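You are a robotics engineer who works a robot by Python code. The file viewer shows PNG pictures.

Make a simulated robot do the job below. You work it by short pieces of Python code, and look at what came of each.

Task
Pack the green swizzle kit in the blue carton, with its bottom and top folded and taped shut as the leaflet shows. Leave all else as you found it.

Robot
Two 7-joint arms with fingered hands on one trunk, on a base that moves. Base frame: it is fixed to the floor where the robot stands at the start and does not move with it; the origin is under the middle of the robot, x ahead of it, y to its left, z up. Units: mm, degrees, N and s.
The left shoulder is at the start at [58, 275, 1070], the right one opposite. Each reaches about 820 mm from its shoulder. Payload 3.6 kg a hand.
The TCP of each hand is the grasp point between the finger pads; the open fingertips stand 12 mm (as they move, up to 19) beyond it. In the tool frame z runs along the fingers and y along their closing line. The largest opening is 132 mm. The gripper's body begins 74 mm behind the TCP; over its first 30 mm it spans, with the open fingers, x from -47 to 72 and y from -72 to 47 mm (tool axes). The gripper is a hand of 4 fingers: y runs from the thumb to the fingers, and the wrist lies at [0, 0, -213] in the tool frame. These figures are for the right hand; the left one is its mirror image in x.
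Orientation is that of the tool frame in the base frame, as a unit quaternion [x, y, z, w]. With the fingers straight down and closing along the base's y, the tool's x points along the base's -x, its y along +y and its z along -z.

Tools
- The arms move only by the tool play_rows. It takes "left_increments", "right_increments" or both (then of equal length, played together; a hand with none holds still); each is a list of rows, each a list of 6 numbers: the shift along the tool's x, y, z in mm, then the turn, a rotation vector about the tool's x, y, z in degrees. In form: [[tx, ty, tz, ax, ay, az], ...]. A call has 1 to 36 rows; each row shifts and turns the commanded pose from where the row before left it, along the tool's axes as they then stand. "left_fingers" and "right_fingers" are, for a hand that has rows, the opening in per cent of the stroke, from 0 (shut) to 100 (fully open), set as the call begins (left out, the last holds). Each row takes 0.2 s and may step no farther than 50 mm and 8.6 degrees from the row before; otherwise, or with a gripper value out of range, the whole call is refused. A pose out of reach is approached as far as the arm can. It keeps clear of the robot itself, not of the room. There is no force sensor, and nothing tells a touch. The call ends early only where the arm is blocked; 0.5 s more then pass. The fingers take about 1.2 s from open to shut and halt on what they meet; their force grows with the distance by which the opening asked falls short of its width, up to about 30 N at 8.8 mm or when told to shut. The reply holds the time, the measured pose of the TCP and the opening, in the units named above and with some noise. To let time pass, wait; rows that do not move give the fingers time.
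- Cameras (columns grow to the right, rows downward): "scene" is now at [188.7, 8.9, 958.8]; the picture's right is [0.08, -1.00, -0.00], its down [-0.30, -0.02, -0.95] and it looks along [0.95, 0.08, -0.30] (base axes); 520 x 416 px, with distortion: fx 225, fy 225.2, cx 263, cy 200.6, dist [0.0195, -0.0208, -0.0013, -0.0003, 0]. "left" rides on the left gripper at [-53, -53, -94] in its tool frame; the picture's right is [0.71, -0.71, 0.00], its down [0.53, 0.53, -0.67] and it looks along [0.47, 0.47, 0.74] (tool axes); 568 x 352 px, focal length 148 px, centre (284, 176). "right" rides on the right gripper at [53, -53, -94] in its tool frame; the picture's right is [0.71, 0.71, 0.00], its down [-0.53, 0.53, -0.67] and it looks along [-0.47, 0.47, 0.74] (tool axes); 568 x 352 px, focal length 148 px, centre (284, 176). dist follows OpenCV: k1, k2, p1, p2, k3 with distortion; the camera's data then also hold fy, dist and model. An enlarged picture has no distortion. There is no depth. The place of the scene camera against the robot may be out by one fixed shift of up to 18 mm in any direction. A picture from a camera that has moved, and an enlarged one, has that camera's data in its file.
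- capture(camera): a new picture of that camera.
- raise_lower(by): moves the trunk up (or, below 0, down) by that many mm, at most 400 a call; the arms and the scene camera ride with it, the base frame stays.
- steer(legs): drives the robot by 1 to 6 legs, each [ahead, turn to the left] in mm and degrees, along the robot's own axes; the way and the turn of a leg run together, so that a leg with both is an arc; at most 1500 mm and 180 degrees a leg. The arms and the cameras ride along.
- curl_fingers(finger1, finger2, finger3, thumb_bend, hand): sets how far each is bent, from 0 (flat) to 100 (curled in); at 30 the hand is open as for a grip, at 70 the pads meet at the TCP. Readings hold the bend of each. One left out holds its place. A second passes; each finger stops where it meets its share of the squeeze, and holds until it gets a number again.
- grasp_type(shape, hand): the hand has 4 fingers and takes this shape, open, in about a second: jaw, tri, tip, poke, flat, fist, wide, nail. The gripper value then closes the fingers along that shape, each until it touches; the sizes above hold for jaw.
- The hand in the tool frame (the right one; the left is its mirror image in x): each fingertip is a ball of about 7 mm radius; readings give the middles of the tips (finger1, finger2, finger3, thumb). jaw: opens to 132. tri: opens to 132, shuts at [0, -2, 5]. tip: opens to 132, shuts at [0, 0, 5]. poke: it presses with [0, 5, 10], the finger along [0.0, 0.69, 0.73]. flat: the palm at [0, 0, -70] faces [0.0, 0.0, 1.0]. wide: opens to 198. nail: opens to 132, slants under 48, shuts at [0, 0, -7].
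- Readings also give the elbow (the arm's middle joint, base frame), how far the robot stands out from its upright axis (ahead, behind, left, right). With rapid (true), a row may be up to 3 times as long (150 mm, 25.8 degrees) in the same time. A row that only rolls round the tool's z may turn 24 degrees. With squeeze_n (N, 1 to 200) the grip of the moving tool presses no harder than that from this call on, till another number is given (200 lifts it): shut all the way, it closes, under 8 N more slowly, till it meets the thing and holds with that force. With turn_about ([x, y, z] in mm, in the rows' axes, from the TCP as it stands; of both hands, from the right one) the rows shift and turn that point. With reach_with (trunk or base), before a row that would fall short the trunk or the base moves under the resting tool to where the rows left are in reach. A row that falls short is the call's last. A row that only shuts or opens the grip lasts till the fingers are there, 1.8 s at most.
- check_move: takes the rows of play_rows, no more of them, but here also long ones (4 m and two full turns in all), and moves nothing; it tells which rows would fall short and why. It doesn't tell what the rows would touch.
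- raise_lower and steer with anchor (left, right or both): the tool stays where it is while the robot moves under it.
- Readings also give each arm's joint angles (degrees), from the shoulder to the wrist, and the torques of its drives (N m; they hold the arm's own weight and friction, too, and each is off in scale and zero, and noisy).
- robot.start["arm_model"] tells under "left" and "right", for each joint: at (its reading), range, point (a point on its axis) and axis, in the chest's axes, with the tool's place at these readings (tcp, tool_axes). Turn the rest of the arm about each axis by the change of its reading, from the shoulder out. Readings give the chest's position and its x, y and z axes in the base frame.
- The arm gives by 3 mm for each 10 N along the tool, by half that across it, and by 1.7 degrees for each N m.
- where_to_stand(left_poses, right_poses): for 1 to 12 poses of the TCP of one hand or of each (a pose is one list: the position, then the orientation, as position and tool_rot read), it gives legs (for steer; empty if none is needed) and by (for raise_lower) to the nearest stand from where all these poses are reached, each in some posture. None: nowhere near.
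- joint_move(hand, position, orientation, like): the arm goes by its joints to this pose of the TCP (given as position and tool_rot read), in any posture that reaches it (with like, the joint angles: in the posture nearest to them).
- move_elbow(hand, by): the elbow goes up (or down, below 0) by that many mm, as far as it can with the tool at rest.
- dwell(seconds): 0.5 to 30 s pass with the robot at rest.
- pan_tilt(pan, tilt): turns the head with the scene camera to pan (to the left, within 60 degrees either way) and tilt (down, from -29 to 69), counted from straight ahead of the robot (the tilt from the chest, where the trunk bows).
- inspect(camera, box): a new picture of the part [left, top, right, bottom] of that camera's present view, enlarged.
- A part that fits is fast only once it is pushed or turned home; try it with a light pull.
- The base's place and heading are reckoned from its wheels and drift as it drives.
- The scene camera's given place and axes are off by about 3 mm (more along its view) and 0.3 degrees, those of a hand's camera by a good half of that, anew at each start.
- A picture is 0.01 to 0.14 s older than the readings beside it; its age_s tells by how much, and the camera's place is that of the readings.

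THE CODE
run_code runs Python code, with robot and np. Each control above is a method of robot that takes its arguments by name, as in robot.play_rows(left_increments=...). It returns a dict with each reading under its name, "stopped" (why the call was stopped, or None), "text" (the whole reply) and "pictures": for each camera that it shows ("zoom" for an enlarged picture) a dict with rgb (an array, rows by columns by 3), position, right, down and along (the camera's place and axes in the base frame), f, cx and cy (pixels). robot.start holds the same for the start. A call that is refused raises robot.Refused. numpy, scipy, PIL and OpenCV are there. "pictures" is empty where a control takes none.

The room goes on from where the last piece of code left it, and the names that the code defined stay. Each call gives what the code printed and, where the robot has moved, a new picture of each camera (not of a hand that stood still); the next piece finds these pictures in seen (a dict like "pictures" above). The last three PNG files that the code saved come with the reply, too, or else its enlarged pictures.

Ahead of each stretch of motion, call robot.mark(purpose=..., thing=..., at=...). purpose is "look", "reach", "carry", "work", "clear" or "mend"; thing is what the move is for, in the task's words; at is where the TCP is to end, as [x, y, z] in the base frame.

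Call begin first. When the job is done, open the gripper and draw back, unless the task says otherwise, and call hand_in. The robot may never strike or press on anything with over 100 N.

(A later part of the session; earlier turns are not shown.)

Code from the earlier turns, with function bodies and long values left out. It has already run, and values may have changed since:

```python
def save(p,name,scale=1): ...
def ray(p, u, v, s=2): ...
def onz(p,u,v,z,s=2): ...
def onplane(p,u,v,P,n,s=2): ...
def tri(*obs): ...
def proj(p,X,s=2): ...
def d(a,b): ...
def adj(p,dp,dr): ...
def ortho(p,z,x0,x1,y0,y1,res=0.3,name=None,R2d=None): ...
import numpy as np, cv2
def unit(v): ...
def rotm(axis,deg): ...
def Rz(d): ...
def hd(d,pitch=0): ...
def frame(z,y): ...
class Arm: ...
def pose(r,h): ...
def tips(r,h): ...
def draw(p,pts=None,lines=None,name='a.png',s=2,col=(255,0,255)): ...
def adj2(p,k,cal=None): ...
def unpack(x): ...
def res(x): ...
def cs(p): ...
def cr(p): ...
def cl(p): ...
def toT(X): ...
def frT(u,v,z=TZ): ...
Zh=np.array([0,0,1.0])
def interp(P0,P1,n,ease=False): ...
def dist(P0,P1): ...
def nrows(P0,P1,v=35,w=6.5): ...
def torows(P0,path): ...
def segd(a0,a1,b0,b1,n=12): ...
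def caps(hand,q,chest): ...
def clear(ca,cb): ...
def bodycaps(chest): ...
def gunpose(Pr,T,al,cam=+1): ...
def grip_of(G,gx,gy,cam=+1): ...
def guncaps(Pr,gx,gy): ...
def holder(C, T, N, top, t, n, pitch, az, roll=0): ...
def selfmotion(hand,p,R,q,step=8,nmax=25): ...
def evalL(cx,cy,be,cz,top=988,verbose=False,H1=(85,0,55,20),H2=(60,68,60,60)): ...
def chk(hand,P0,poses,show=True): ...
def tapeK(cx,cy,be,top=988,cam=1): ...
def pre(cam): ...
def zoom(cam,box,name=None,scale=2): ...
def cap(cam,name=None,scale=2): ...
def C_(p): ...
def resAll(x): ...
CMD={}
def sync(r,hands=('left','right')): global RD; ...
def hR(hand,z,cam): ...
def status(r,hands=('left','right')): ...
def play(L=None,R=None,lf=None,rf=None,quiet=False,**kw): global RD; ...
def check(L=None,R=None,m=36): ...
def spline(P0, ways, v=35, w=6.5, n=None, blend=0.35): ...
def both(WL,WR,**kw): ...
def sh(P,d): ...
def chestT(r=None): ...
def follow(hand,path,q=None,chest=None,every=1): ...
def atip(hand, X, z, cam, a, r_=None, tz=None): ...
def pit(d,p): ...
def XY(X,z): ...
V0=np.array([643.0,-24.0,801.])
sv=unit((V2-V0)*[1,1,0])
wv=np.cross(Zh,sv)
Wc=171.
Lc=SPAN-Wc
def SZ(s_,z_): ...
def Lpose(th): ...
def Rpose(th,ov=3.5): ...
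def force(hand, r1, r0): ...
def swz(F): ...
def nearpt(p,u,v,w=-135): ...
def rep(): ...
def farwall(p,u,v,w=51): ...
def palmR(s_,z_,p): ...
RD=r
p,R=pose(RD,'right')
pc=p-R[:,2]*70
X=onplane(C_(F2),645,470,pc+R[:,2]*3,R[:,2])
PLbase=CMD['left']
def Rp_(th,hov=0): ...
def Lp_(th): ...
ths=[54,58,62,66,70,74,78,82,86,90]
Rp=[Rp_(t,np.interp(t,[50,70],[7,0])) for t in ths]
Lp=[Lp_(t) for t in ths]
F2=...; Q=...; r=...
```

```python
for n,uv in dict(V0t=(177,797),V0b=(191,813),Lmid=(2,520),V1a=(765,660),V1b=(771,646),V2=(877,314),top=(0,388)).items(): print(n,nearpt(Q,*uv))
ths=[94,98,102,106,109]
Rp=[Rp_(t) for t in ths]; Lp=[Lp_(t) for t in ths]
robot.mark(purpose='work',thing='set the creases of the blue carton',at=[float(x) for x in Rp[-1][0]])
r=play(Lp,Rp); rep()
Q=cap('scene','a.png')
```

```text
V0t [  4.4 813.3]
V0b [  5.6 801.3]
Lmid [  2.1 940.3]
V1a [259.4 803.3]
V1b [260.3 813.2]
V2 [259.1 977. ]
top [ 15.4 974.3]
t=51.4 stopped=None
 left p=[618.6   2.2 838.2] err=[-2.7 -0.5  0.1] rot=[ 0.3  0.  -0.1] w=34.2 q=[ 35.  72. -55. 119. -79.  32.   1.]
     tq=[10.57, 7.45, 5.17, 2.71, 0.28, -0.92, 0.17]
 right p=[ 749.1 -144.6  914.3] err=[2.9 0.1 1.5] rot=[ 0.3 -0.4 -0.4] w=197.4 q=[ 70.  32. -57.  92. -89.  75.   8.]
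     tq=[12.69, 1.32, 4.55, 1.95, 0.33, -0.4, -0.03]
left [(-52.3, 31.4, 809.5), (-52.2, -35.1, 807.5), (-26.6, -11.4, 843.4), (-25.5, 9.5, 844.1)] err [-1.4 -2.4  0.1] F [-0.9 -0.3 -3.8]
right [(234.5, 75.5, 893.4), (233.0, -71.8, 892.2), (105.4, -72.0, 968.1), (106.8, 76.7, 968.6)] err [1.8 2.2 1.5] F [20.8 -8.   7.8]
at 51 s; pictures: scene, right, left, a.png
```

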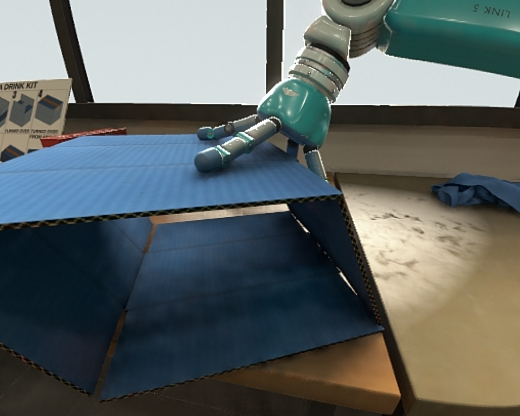

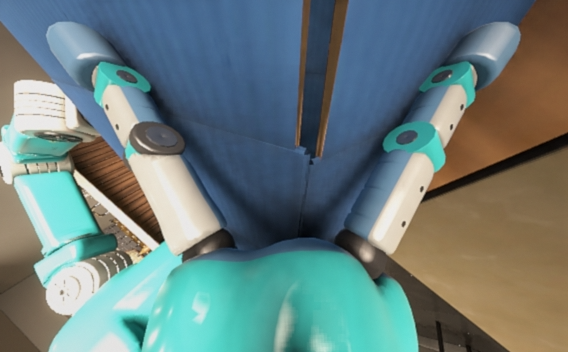

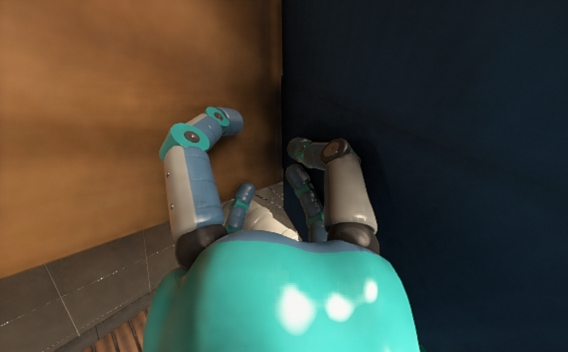

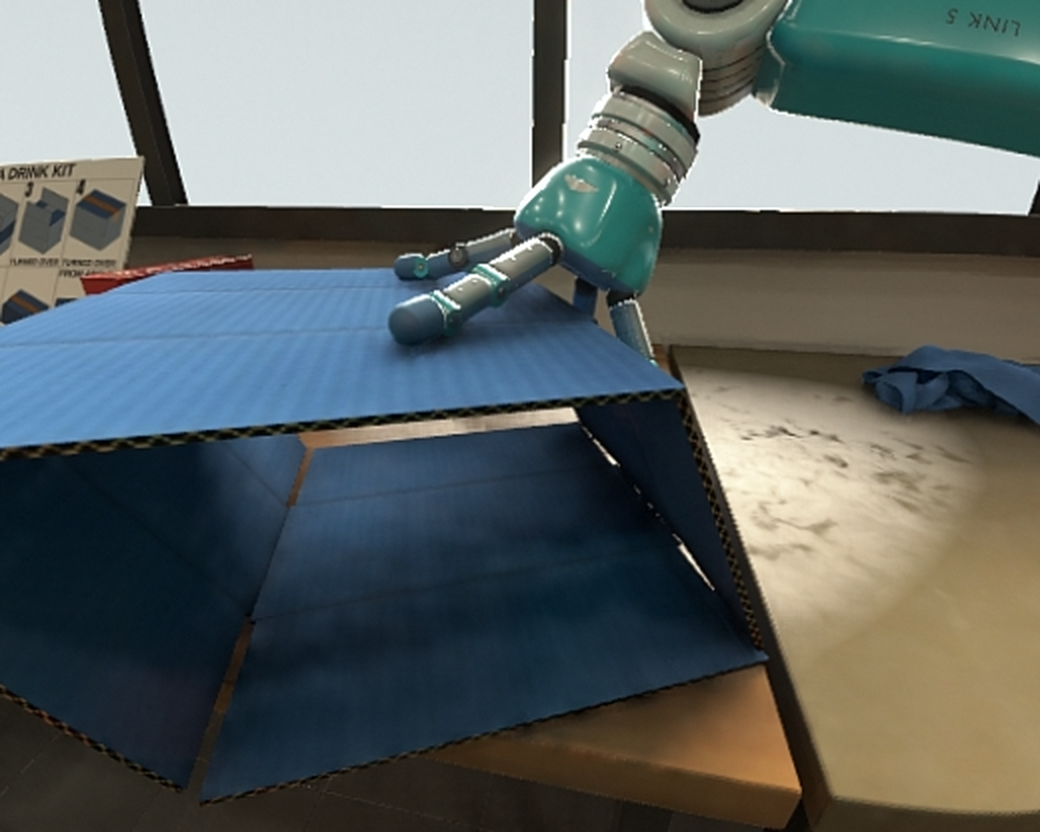

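```python
for n,uv in dict(V0t=(186,786),V0b=(203,803),Lmid=(2,688),V1a=(766,660),V1b=(760,646),V2=(683,392),top=(0,452)).items(): print(n,nearpt(Q,*uv))
ths=[104,99,94,89,84,79]
Rp=[sh(Rp_(t),Zh*min(12,(109-t)*0.6)) for t in ths]
Lp=[sh(CMD['left'],Zh*min(4,k+1)) for k in range(6)]
robot.mark(purpose='clear',thing='blue carton',at=[float(x) for x in Rp[-1][0]])
r=play(Lp,Rp); rep()
Q=cap('scene','a.png')
```

```text
V0t [  9.1 818.9]
V0b [ 11.1 806.1]
Lmid [-23.5 882.5]
V1a [260.  803.2]
V1b [253.3 815.5]
V2 [188.5 955.7]
top [  9.1 958.8]
t=53.1 stopped=None
 left p=[620.5   1.7 845.3] err=[-0.8 -1.   3.2] rot=[ 0.1  0.  -0.1] w=34.6 q=[ 36.  72. -55. 119. -79.  32.   2.]
     tq=[9.33, 8.65, 4.27, 2.11, 0.15, -0.22, -0.01]
 right p=[ 796.2 -202.2  944.9] err=[0.5 0.3 0.5] rot=[ 0.2 -0.2 -0.1] w=196.1 q=[ 60.  42. -45.  92. -74.  75.  -8.]
     tq=[12.26, 6.39, 5.08, 1.76, 0.26, -0.16, 0.04]
left [(-50.6, 32.4, 816.5), (-50.5, -34.1, 814.6), (-22.2, -12.6, 851.9), (-22.6, 11.2, 850.6)] err [ 0.2 -1.2  3.2] F [ 2.7  0.7 -2.7]
right [(296.9, 73.0, 904.8), (299.3, -72.8, 904.4), (196.7, -73.2, 1009.6), (196.7, 74.9, 1011.3)] err [0.1 0.6 0.5] F [10.3 -6.   3.3]
at 53 s; pictures: scene, right, left, a.png
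```

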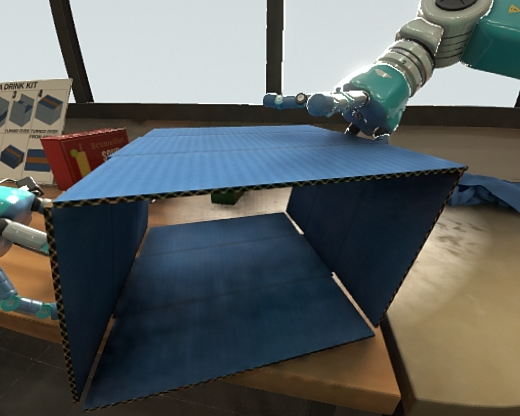

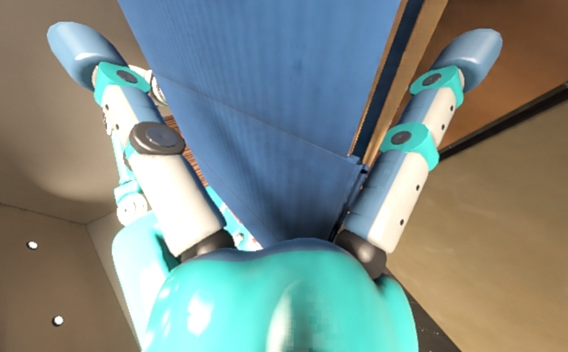

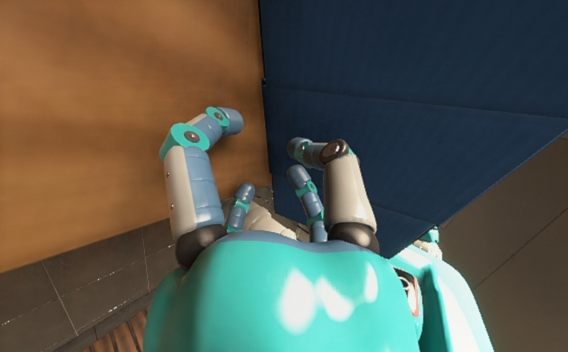

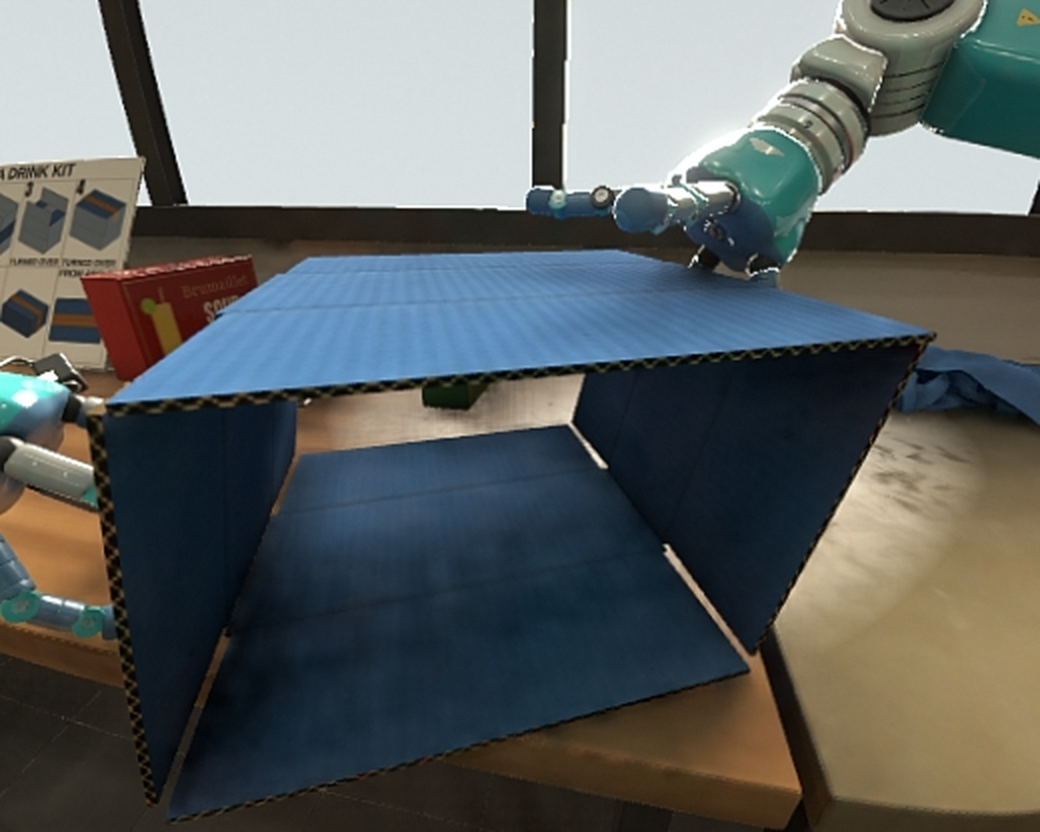

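```python
P=CMD['right']; Rp=interp(P,sh(P,-P[1][:,2]*62+sv*8),3)
PLn=(SZ(-32,842),hR('left',pit(sv,15),wv))
Lp=interp(CMD['left'],PLn,4)
check(Lp,Rp)
r=play(Lp,Rp,lf=6,quiet=True)
r=robot.grasp_type(shape='jaw',hand='right'); RD=r; rep(); print(r['left_fingertips'],r['left_shape'])
Q=cap('scene','a.png')
```

```text
every row is in reach (4 rows)
left [(-27.6, 5.9, 835.0), (-27.3, -9.7, 834.8), (-25.0, -9.6, 849.7), (-23.6, 5.8, 849.7)] err [ 0.3 -1.8  1.7] F [ 8.7  5.7 -4.8]
right [(322.4, 53.4, 948.2), (322.9, -53.7, 947.1), (247.4, -53.0, 1022.5), (247.0, 51.8, 1021.8)] err [ 0.5 -0.3  0.6] F [ 8.5 -6.5  3.3]
[[-10.7, -0.3, 6.2], [0.3, 10.8, 6.6], [10.8, 0.2, 4.9], [0.1, -11.0, 6.2]] jaw
at 56 s; pictures: scene, right, left, a.png
```

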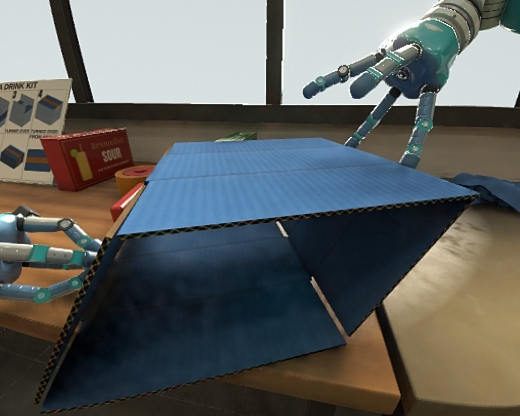

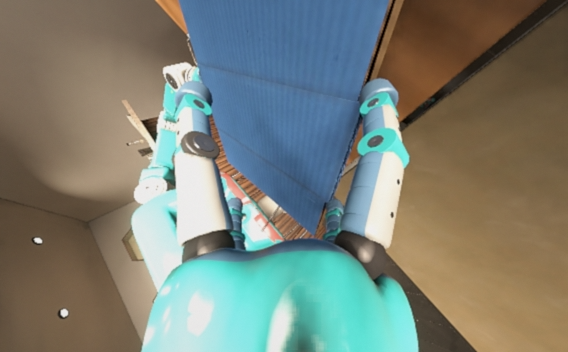

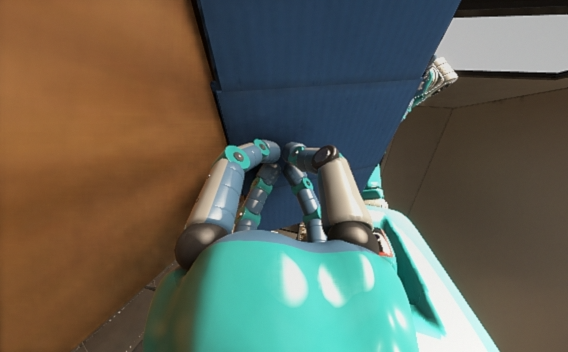

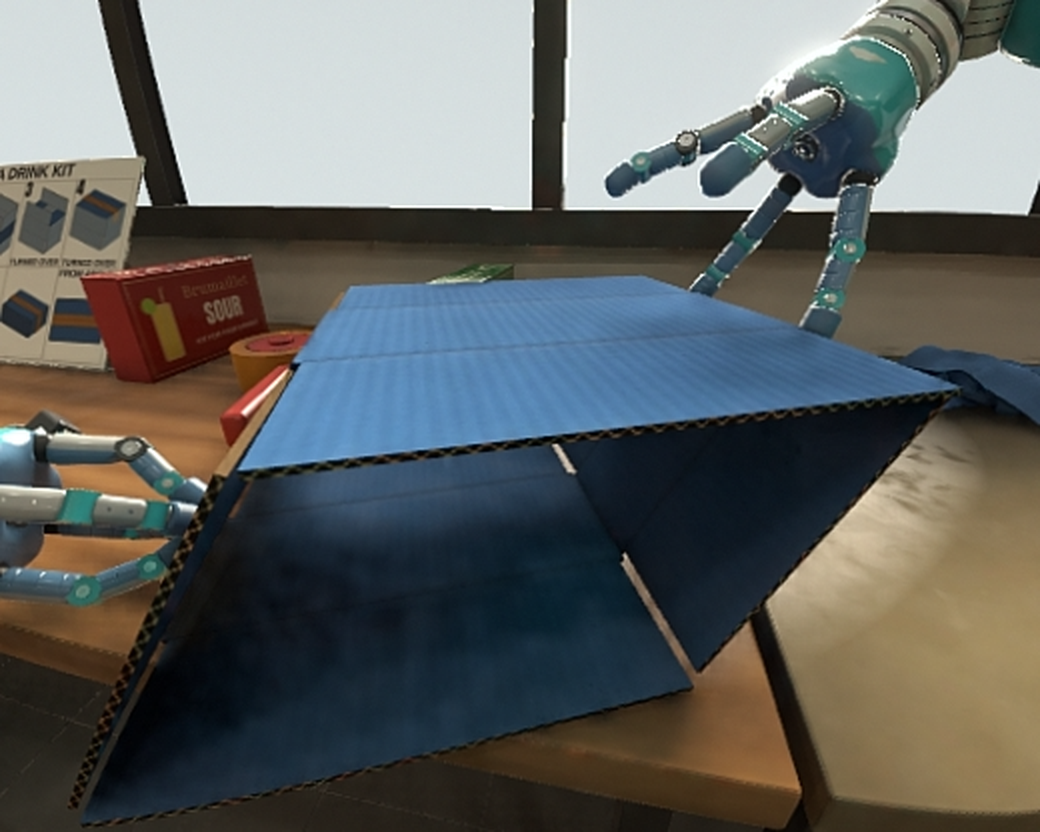

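```python
for n,uv in dict(V0t=(72,808),V0b=(80,826),V3a=(218,477),V3b=(238,473),V1a=(693,688),V1b=(700,670),V2=(958,392)).items(): print(n,nearpt(Q,*uv))
F2=zoom('right',[260,40,420,260],'b.png');F3=zoom('left',[190,60,380,250],'c.png')
G2=zoom('scene',[320,110,440,206],'a.png')
```

```text
V0t [-30.6 817. ]
V0b [-33.2 804.6]
V3a [ 52.3 945.3]
V3b [ 57.1 945.8]
V1a [220.  796.8]
V1b [221.5 809.3]
V2 [315.  942.4]
at 56 s; pictures: b.png, c.png, a.png
```

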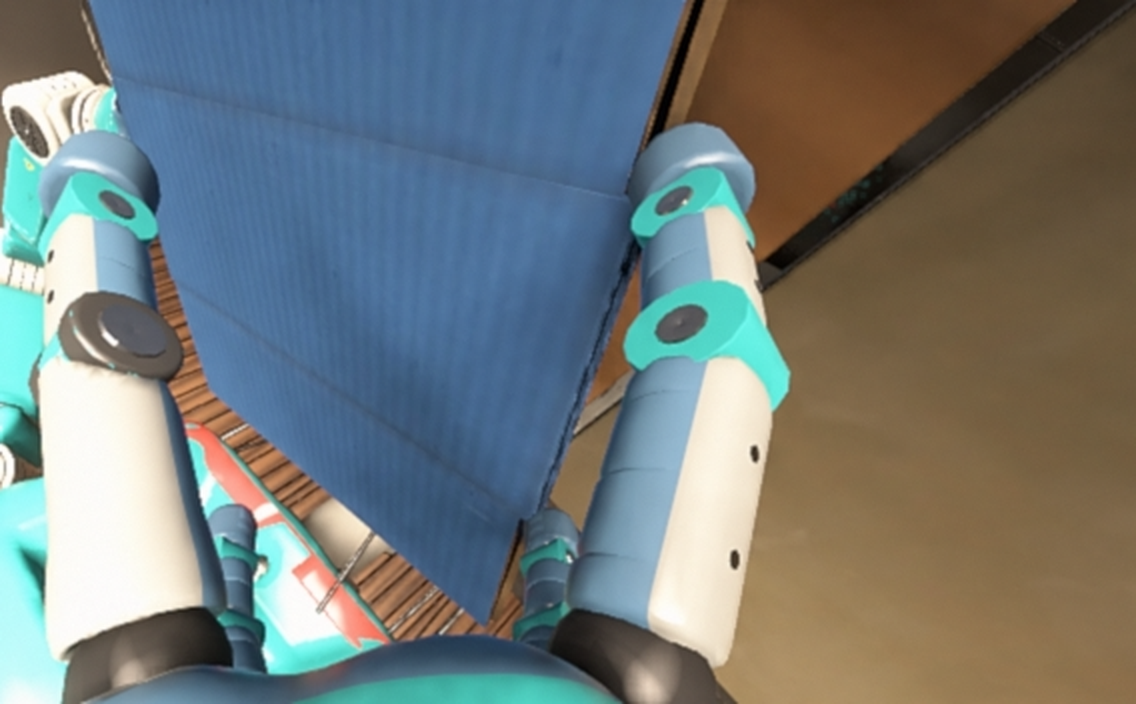

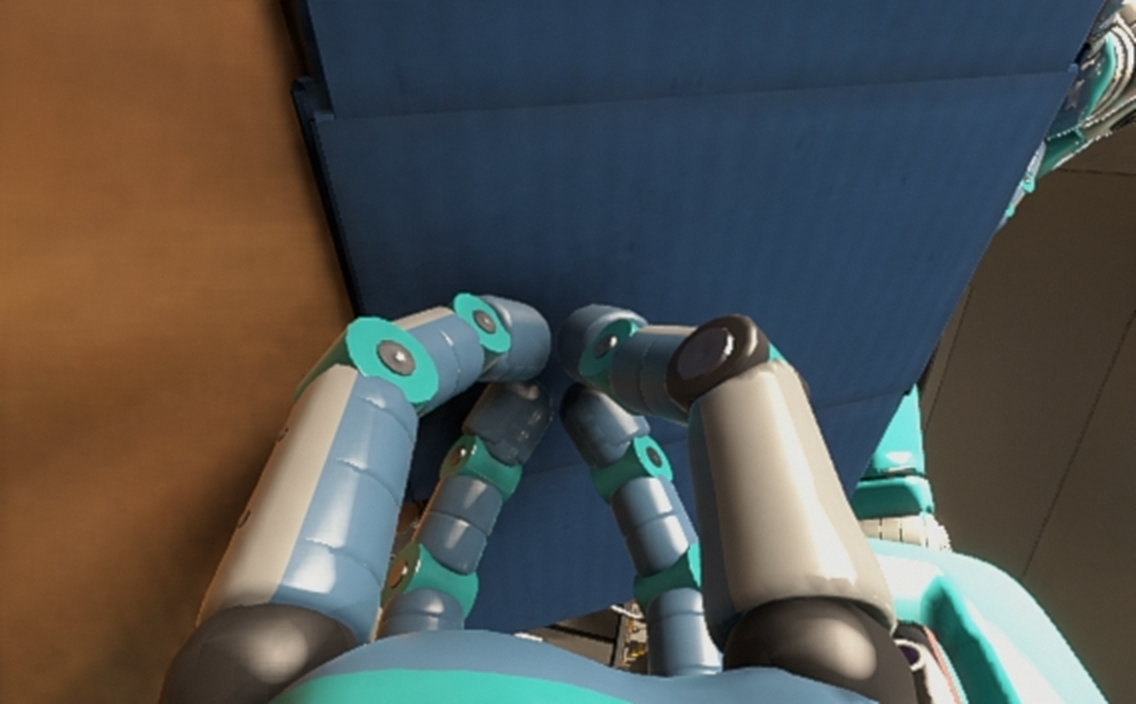

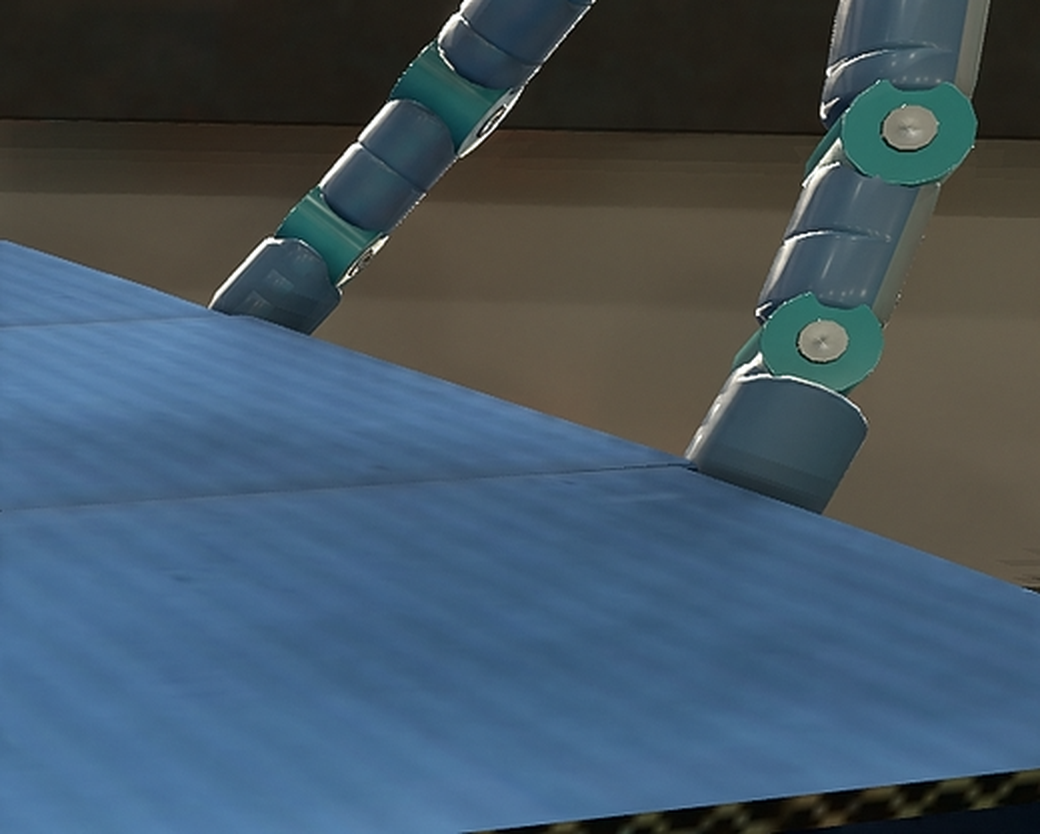

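```python
via=sh(CMD['right'],sv*2-Zh*14)
Rp=interp(CMD['right'],via,1)+interp(via,palmR(319,948,29),5)
robot.mark(purpose='work',thing='set the creases of the blue carton',at=[float(x) for x in Rp_(110)[0]])
check(None,Rp)
r=play(None,Rp,quiet=True)
r=robot.grasp_type(shape='wide',hand='right'); RD=r; rep()
Q=cap('scene','a.png');F2=zoom('right',[200,50,410,280],'b.png')
```

```text
every row is in reach (6 rows)
left [(-30.2, 5.6, 838.2), (-31.5, -8.1, 837.6), (-26.9, -8.6, 852.3), (-25.5, 6.9, 852.4)] err [-1.6 -0.8  4.4] F [2.5 4.3 1.9]
right [(308.9, 72.3, 857.4), (308.4, -74.0, 857.1), (237.6, -73.1, 983.1), (238.3, 72.1, 986.2)] err [ 0.7 -1.1 -0.6] F [ 9.9 -3.7  2.3]
at 58 s; pictures: scene, right, a.png, b.png
```

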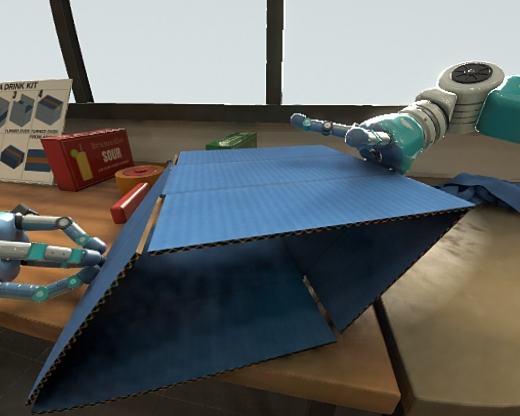

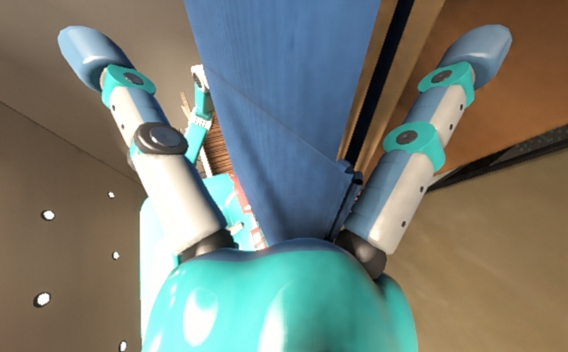

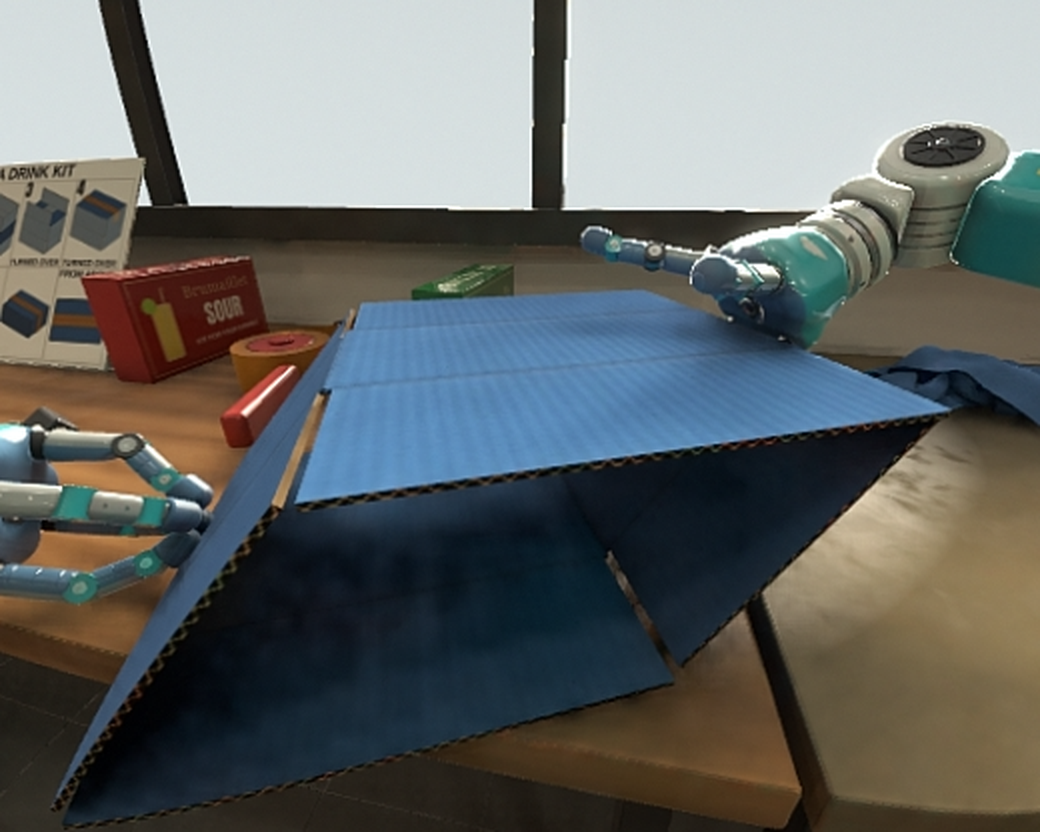

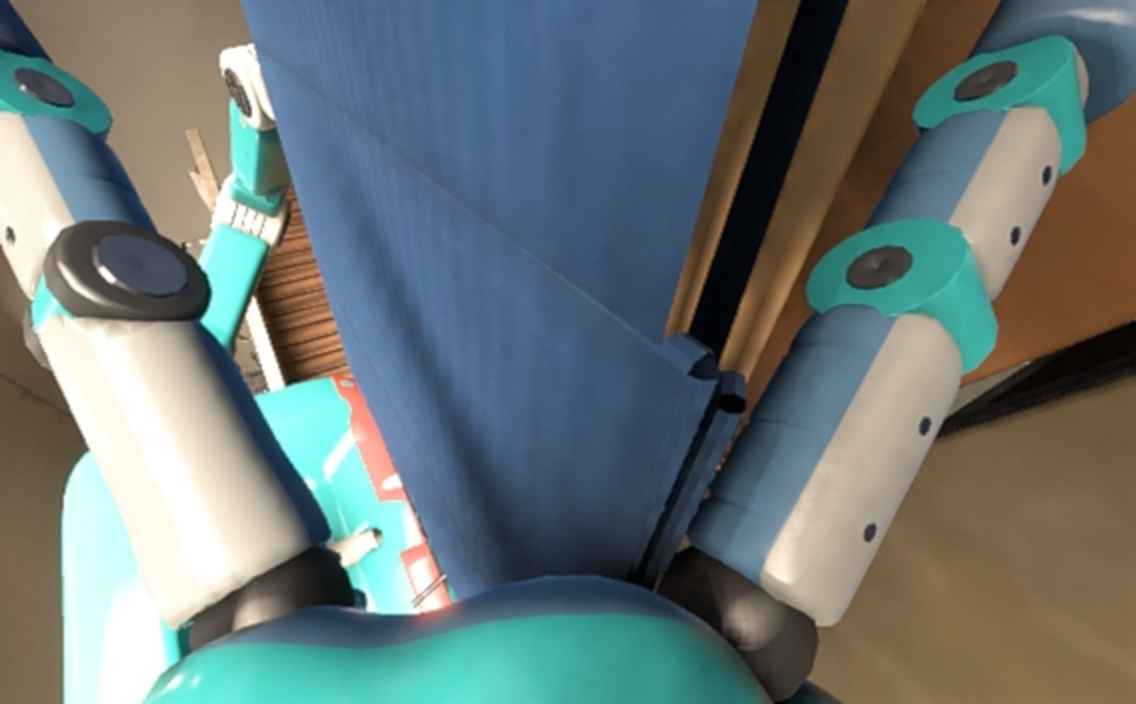

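```python
Qp=Q
for n,uv in dict(V0t=(54,810),V0b=(63,827),V3a=(276,508),V3b=(295,506),V1a=(675,684),V1b=(682,664),V2=(948,412)).items(): print(n,nearpt(Q,*uv))
def V0s(th):
    t=np.radians(th)
    return max(-30.5+(10.5-35*np.cos(t))/np.sin(t), -26+(10.5-49*np.cos(t))/np.sin(t))
def Rq(th,s0,hov=0,off=12):
    t=np.radians(th); p=th/2+5; a=np.radians(p)
    v=np.array([s0+Lc+Wc*np.cos(t),804+Wc*np.sin(t)+hov])
    c=v+off*np.array([-np.sin(a),np.cos(a)])+1.5*np.array([np.cos(a),np.sin(a)])
    return palmR(c[0],c[1],p)
ths=[52,57,62,68,74,80,86,92,98,104,110]
print([round(V0s(t),1) for t in ths])
Rp=[Rq(t,V0s(t),hov=np.interp(t,[50,80,110],[4,2,2]),off=np.interp(t,[50,90],[16,12])) for t in ths]
print(dist(CMD['right'],Rp[0]))
if check(None,Rp):
    r=play(None,Rp); rep()
    Q=cap('scene','a.png');F2=zoom('right',[200,50,410,280],'b.png');F3=zoom('left',[170,50,380,250],'c.png')
```

```text
V0t [-37.7 816.6]
V0b [-39.9 804.7]
V3a [ 63.5 933.1]
V3b [ 68.4 932.9]
V1a [209.2 803.6]
V1b [210.7 817.1]
V2 [314.4 933.7]
[np.float64(-44.5), np.float64(-40.7), np.float64(-37.2), np.float64(-33.3), np.float64(-29.1), np.float64(-24.0), np.float64(-18.9), np.float64(-13.8), np.float64(-8.5), np.float64(-3.0), np.float64(3.0)]
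(np.float64(8.052308248337367), np.float64(2.0000000000000013))
every row is in reach (11 rows)
t=60.9 stopped=None
 right p=[ 747.5 -145.4  916.6] err=[ 0.8 -0.2  3.2] rot=[ 0.7 -0.3 -0.2] w=196.4 q=[ 70.  33. -58.  93. -88.  74.   8.]
     tq=[11.31, 2.52, 3.32, 1.29, 0.0, -0.08, -0.03]
left [(-30.5, 5.4, 832.2), (-30.8, -9.1, 832.1), (-27.0, -8.7, 846.3), (-27.8, 4.6, 845.4)] err [-1.4 -2.  -0.8] F [ 1.9  4.3 -6.4]
right [(232.7, 74.1, 897.5), (233.2, -74.2, 895.3), (105.2, -74.1, 969.8), (106.3, 73.8, 970.7)] err [0.7 0.5 3.2] F [18.7 -8.1 10.7]
at 61 s; pictures: scene, right, left, a.png, b.png, c.png
```

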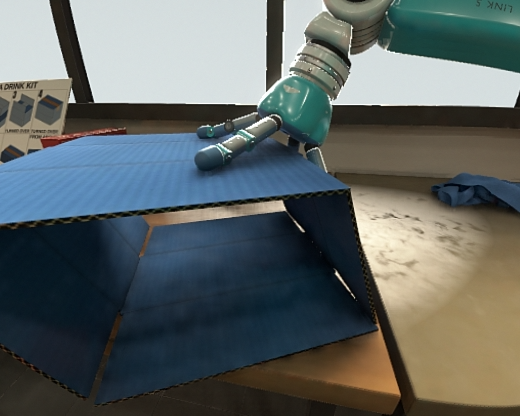

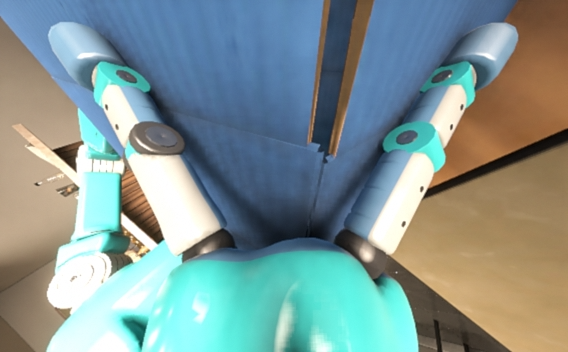

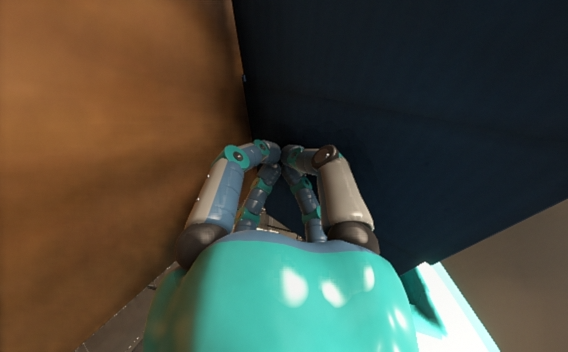

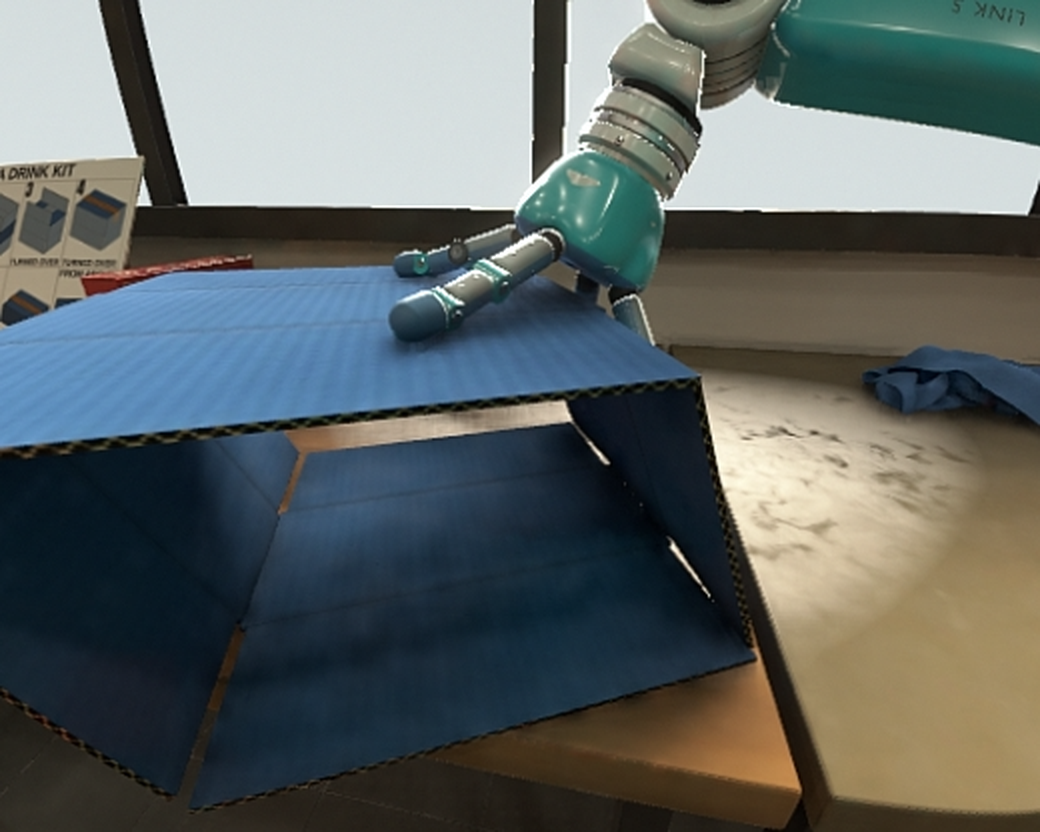

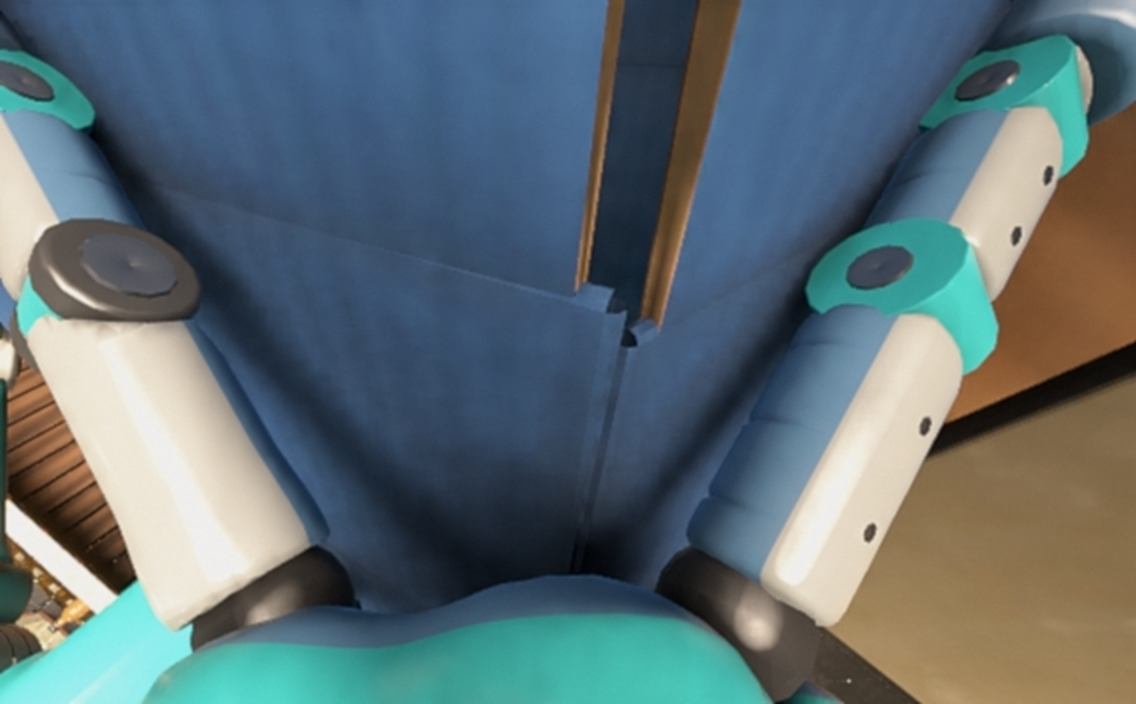

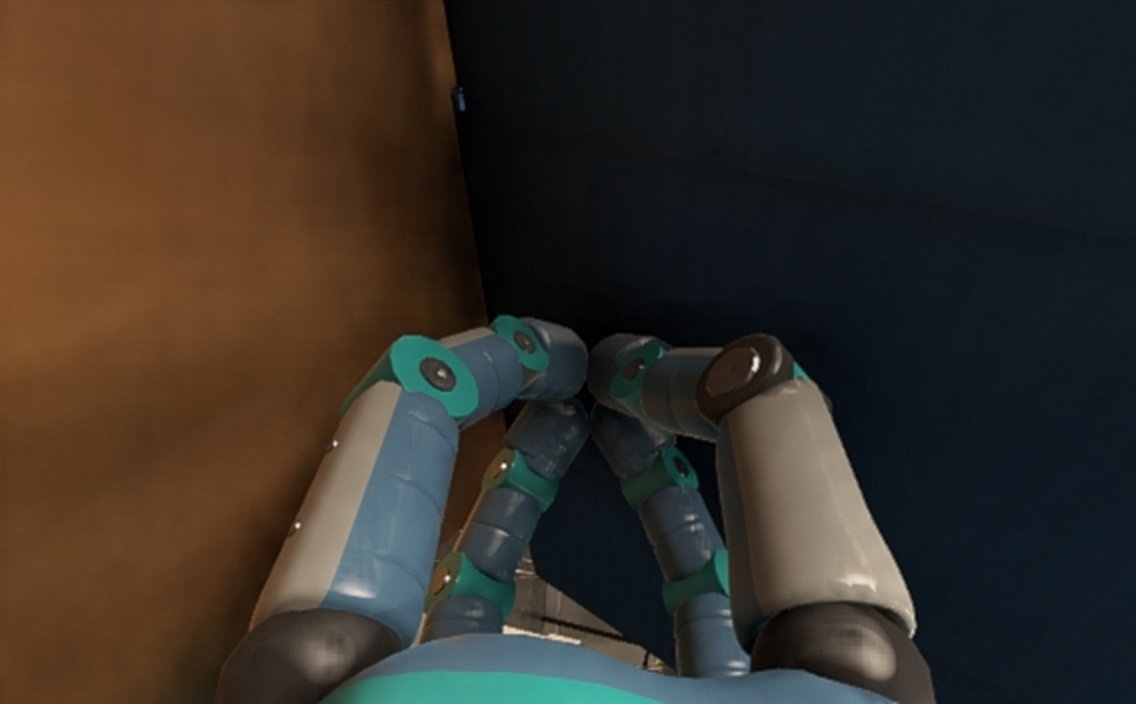

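```python
for n,uv in dict(V0t=(176,795),V0b=(191,810),Lmid=(2,692),V1a=(756,660),V1b=(750,643),V2=(700,378)).items(): print(n,nearpt(Q,*uv))
TH0=113.
def Rt(th,dz=0):
    t=np.radians(th); t0=np.radians(TH0)
    X=SZ(105+Wc*(np.cos(t)-np.cos(t0)),968+Wc*(np.sin(t)-np.sin(t0))+dz)
    p=np.interp(th,[90,113,135,160],[52,61,75,86])
    return atip('right',X,pit(-sv,p),wv,+1,r_=104,tz=-17)
print(dist(CMD['right'],Rt(113)))
ths=[116,120,125,130,135,140,145,150,155,160]
Rp=[Rt(t) for t in ths]
PLout=(SZ(-225,885),hR('left',pit(sv,15),wv))
Lp=interp(CMD['left'],sh(CMD['left'],-sv*75),4); Lp+=interp(Lp[-1],PLout,4)
back=[Rt(t) for t in [155,150,145,140,135,130,125,120]]
if check(Lp,Rp):
    robot.mark(purpose='work',thing='fold the blue carton over the other way',at=[float(x) for x in Rp[-1][0]])
    r=play(Lp,Rp); rep()
    Q=cap('scene','a.png')
```

```text
V0t [  4.2 814.5]
V0b [  5.9 803.1]
Lmid [-24.6 880.7]
V1a [253.7 805.2]
V1b [246.7 819.6]
V2 [194.  960.1]
(np.float64(4.418407933668165), np.float64(1.0000000000000022))
every row is in reach (10 rows)
!!! STOPPED/SHORT
time: 63.8
left_position: [495.4, 145.5, 884.1]
left_tool_rot: [0.537, -0.584, 0.608, 0.023]
left_width: 8.3
left_shape: jaw
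left_bend: [68.0, 68.0, 67.0, 67.0]
left_fingertips: [[-10.8, 0.4, 5.1], [-0.7, 10.7, 4.9], [11.8, -0.2, 5.3], [0.6, -11.0, 4.8]]
left_joint angles: [-9.6, 73.2, -7.8, 98.3, -29.1, 65.2, -56.2]
left_joint torques: [5.02, 11.68, 4.48, 1.84, 0.55, 0.2, 0.02]
left_elbow: [111.7, 190.0, 1030.2]
right_position: [706.3, -88.7, 894.0]
right_tool_rot: [0.991, -0.04, -0.077, -0.099]
right_width: 195.5
right_shape: wide
right_bend: [0.0, 0.0, 0.0, 2.0]
right_fingertips: [[104.4, -0.1, -16.6], [-0.3, 104.2, -17.1], [-105.2, -0.2, -19.1], [0.0, -104.2, -18.6]]
right_joint angles: [81.6, 16.9, -67.7, 81.8, -95.7, 79.9, 19.1]
right_joint torques: [10.54, 2.58, 2.06, 0.13, -0.38, 0.41, -0.08]
right_elbow: [780.8, -416.3, 1087.7]
left joints allow a turn about the tool's z of: [140.0, -260.0]
right joints allow a turn about the tool's z of: [150.0, -190.0]
trunk travel left (down, up): [-404.0, 272.0]
robot x, y, heading: [350.1, -339.5, 26.3]
stands out: [540.0, 261.0, 651.0, 349.0]
chest position: [355.2, -336.1, 1126.7]
chest axes: [[0.8977, 0.439, -0.0367], [-0.4393, 0.8983, 0.0001], [0.0331, 0.016, 0.9993]]
head pan, tilt: [0.1, 24.1]
stopped in row 10 (right hand): the arm was blocked; the commanded pose is now the measured one
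t=63.8 stopped=stopped in row 10 (right hand): the arm was blocked; the commanded pose is now the measured one
 left p=[495.4 145.5 884.1] err=[-1.3 -1.5 -0.9] rot=[ 0.2 -0.2 -0.2] w=8.3 q=[-10.  73.  -8.  98. -29.  65. -56.]
     tq=[5.02, 11.68, 4.48, 1.84, 0.55, 0.2, 0.02]
 right p=[706.3 -88.7 894. ] err=[ 9.2 -1.4 47. ] rot=[ 8.7  5.8 -0.2] w=195.5 q=[ 82.  17. -68.  82. -96.  80.  19.]
     tq=[10.54, 2.58, 2.06, 0.13, -0.38, 0.41, -0.08]
left [(-221.9, 5.4, 875.2), (-222.1, -9.0, 875.0), (-217.5, -10.2, 890.9), (-218.0, 5.3, 890.8)] err [0. 0. 0.] F [17.3 10.9 -7.4]
right [(166.3, 79.5, 893.3), (165.3, -68.2, 890.8), (22.4, -68.6, 929.4), (24.0, 79.3, 931.8)] err [0. 0. 0.] F [16.7 -6.9 14.8]
at 64 s; pictures: scene, right, left, a.png
```

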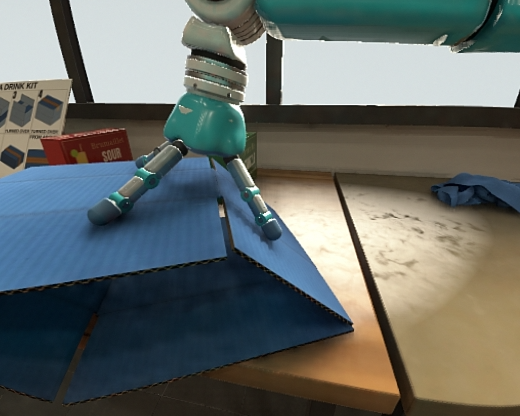

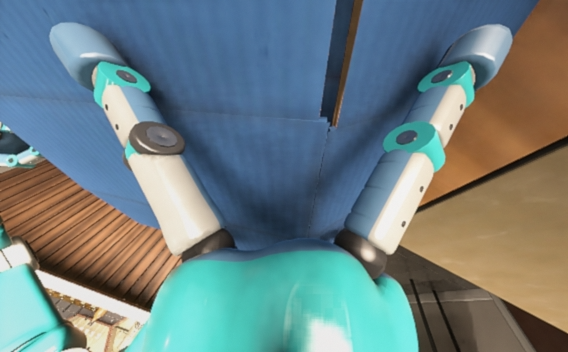

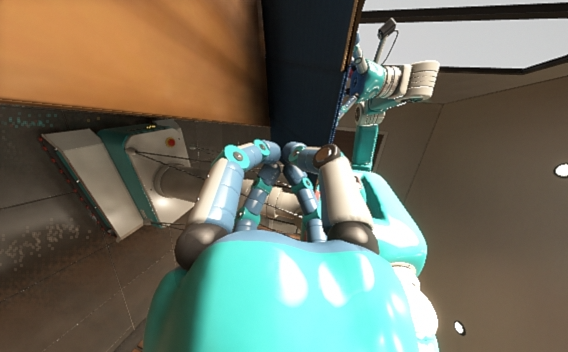

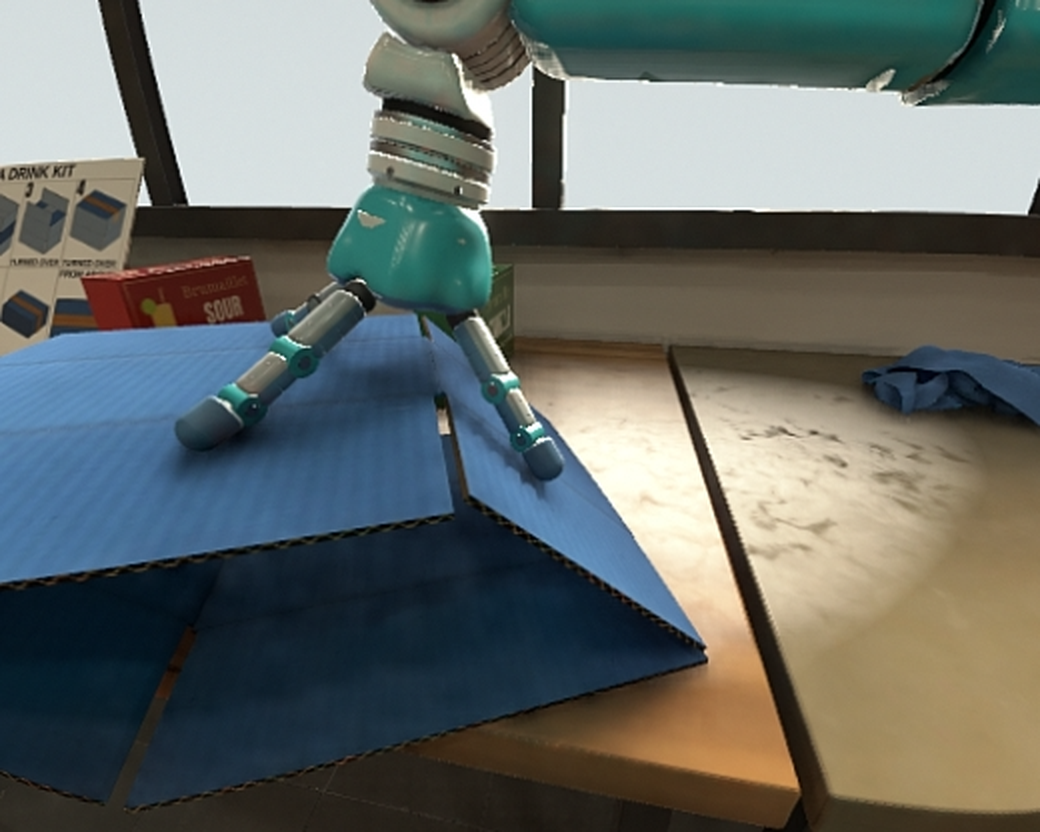

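```python
for n,uv in dict(V0t=(105,803),V0b=(128,810),V1a=(707,662),V1b=(706,650),V2a=(467,496),V2b=(454,515),top=(0,584)).items(): print(n,nearpt(Q,*uv))
F3=zoom('left',[230,0,400,170],'b.png')
F2=zoom('right',[0,0,240,230],'c.png')
F1=zoom('scene',[0,110,160,238],'a.png')
```

```text
V0t [-19.4 816.8]
V0b [-13.9 810.2]
V1a [224.8 813.4]
V1b [222.5 822.4]
V2a [117.  927.4]
V2b [112.5 920.9]
top [ -7.3 920.5]
at 64 s; pictures: b.png, c.png, a.png
```

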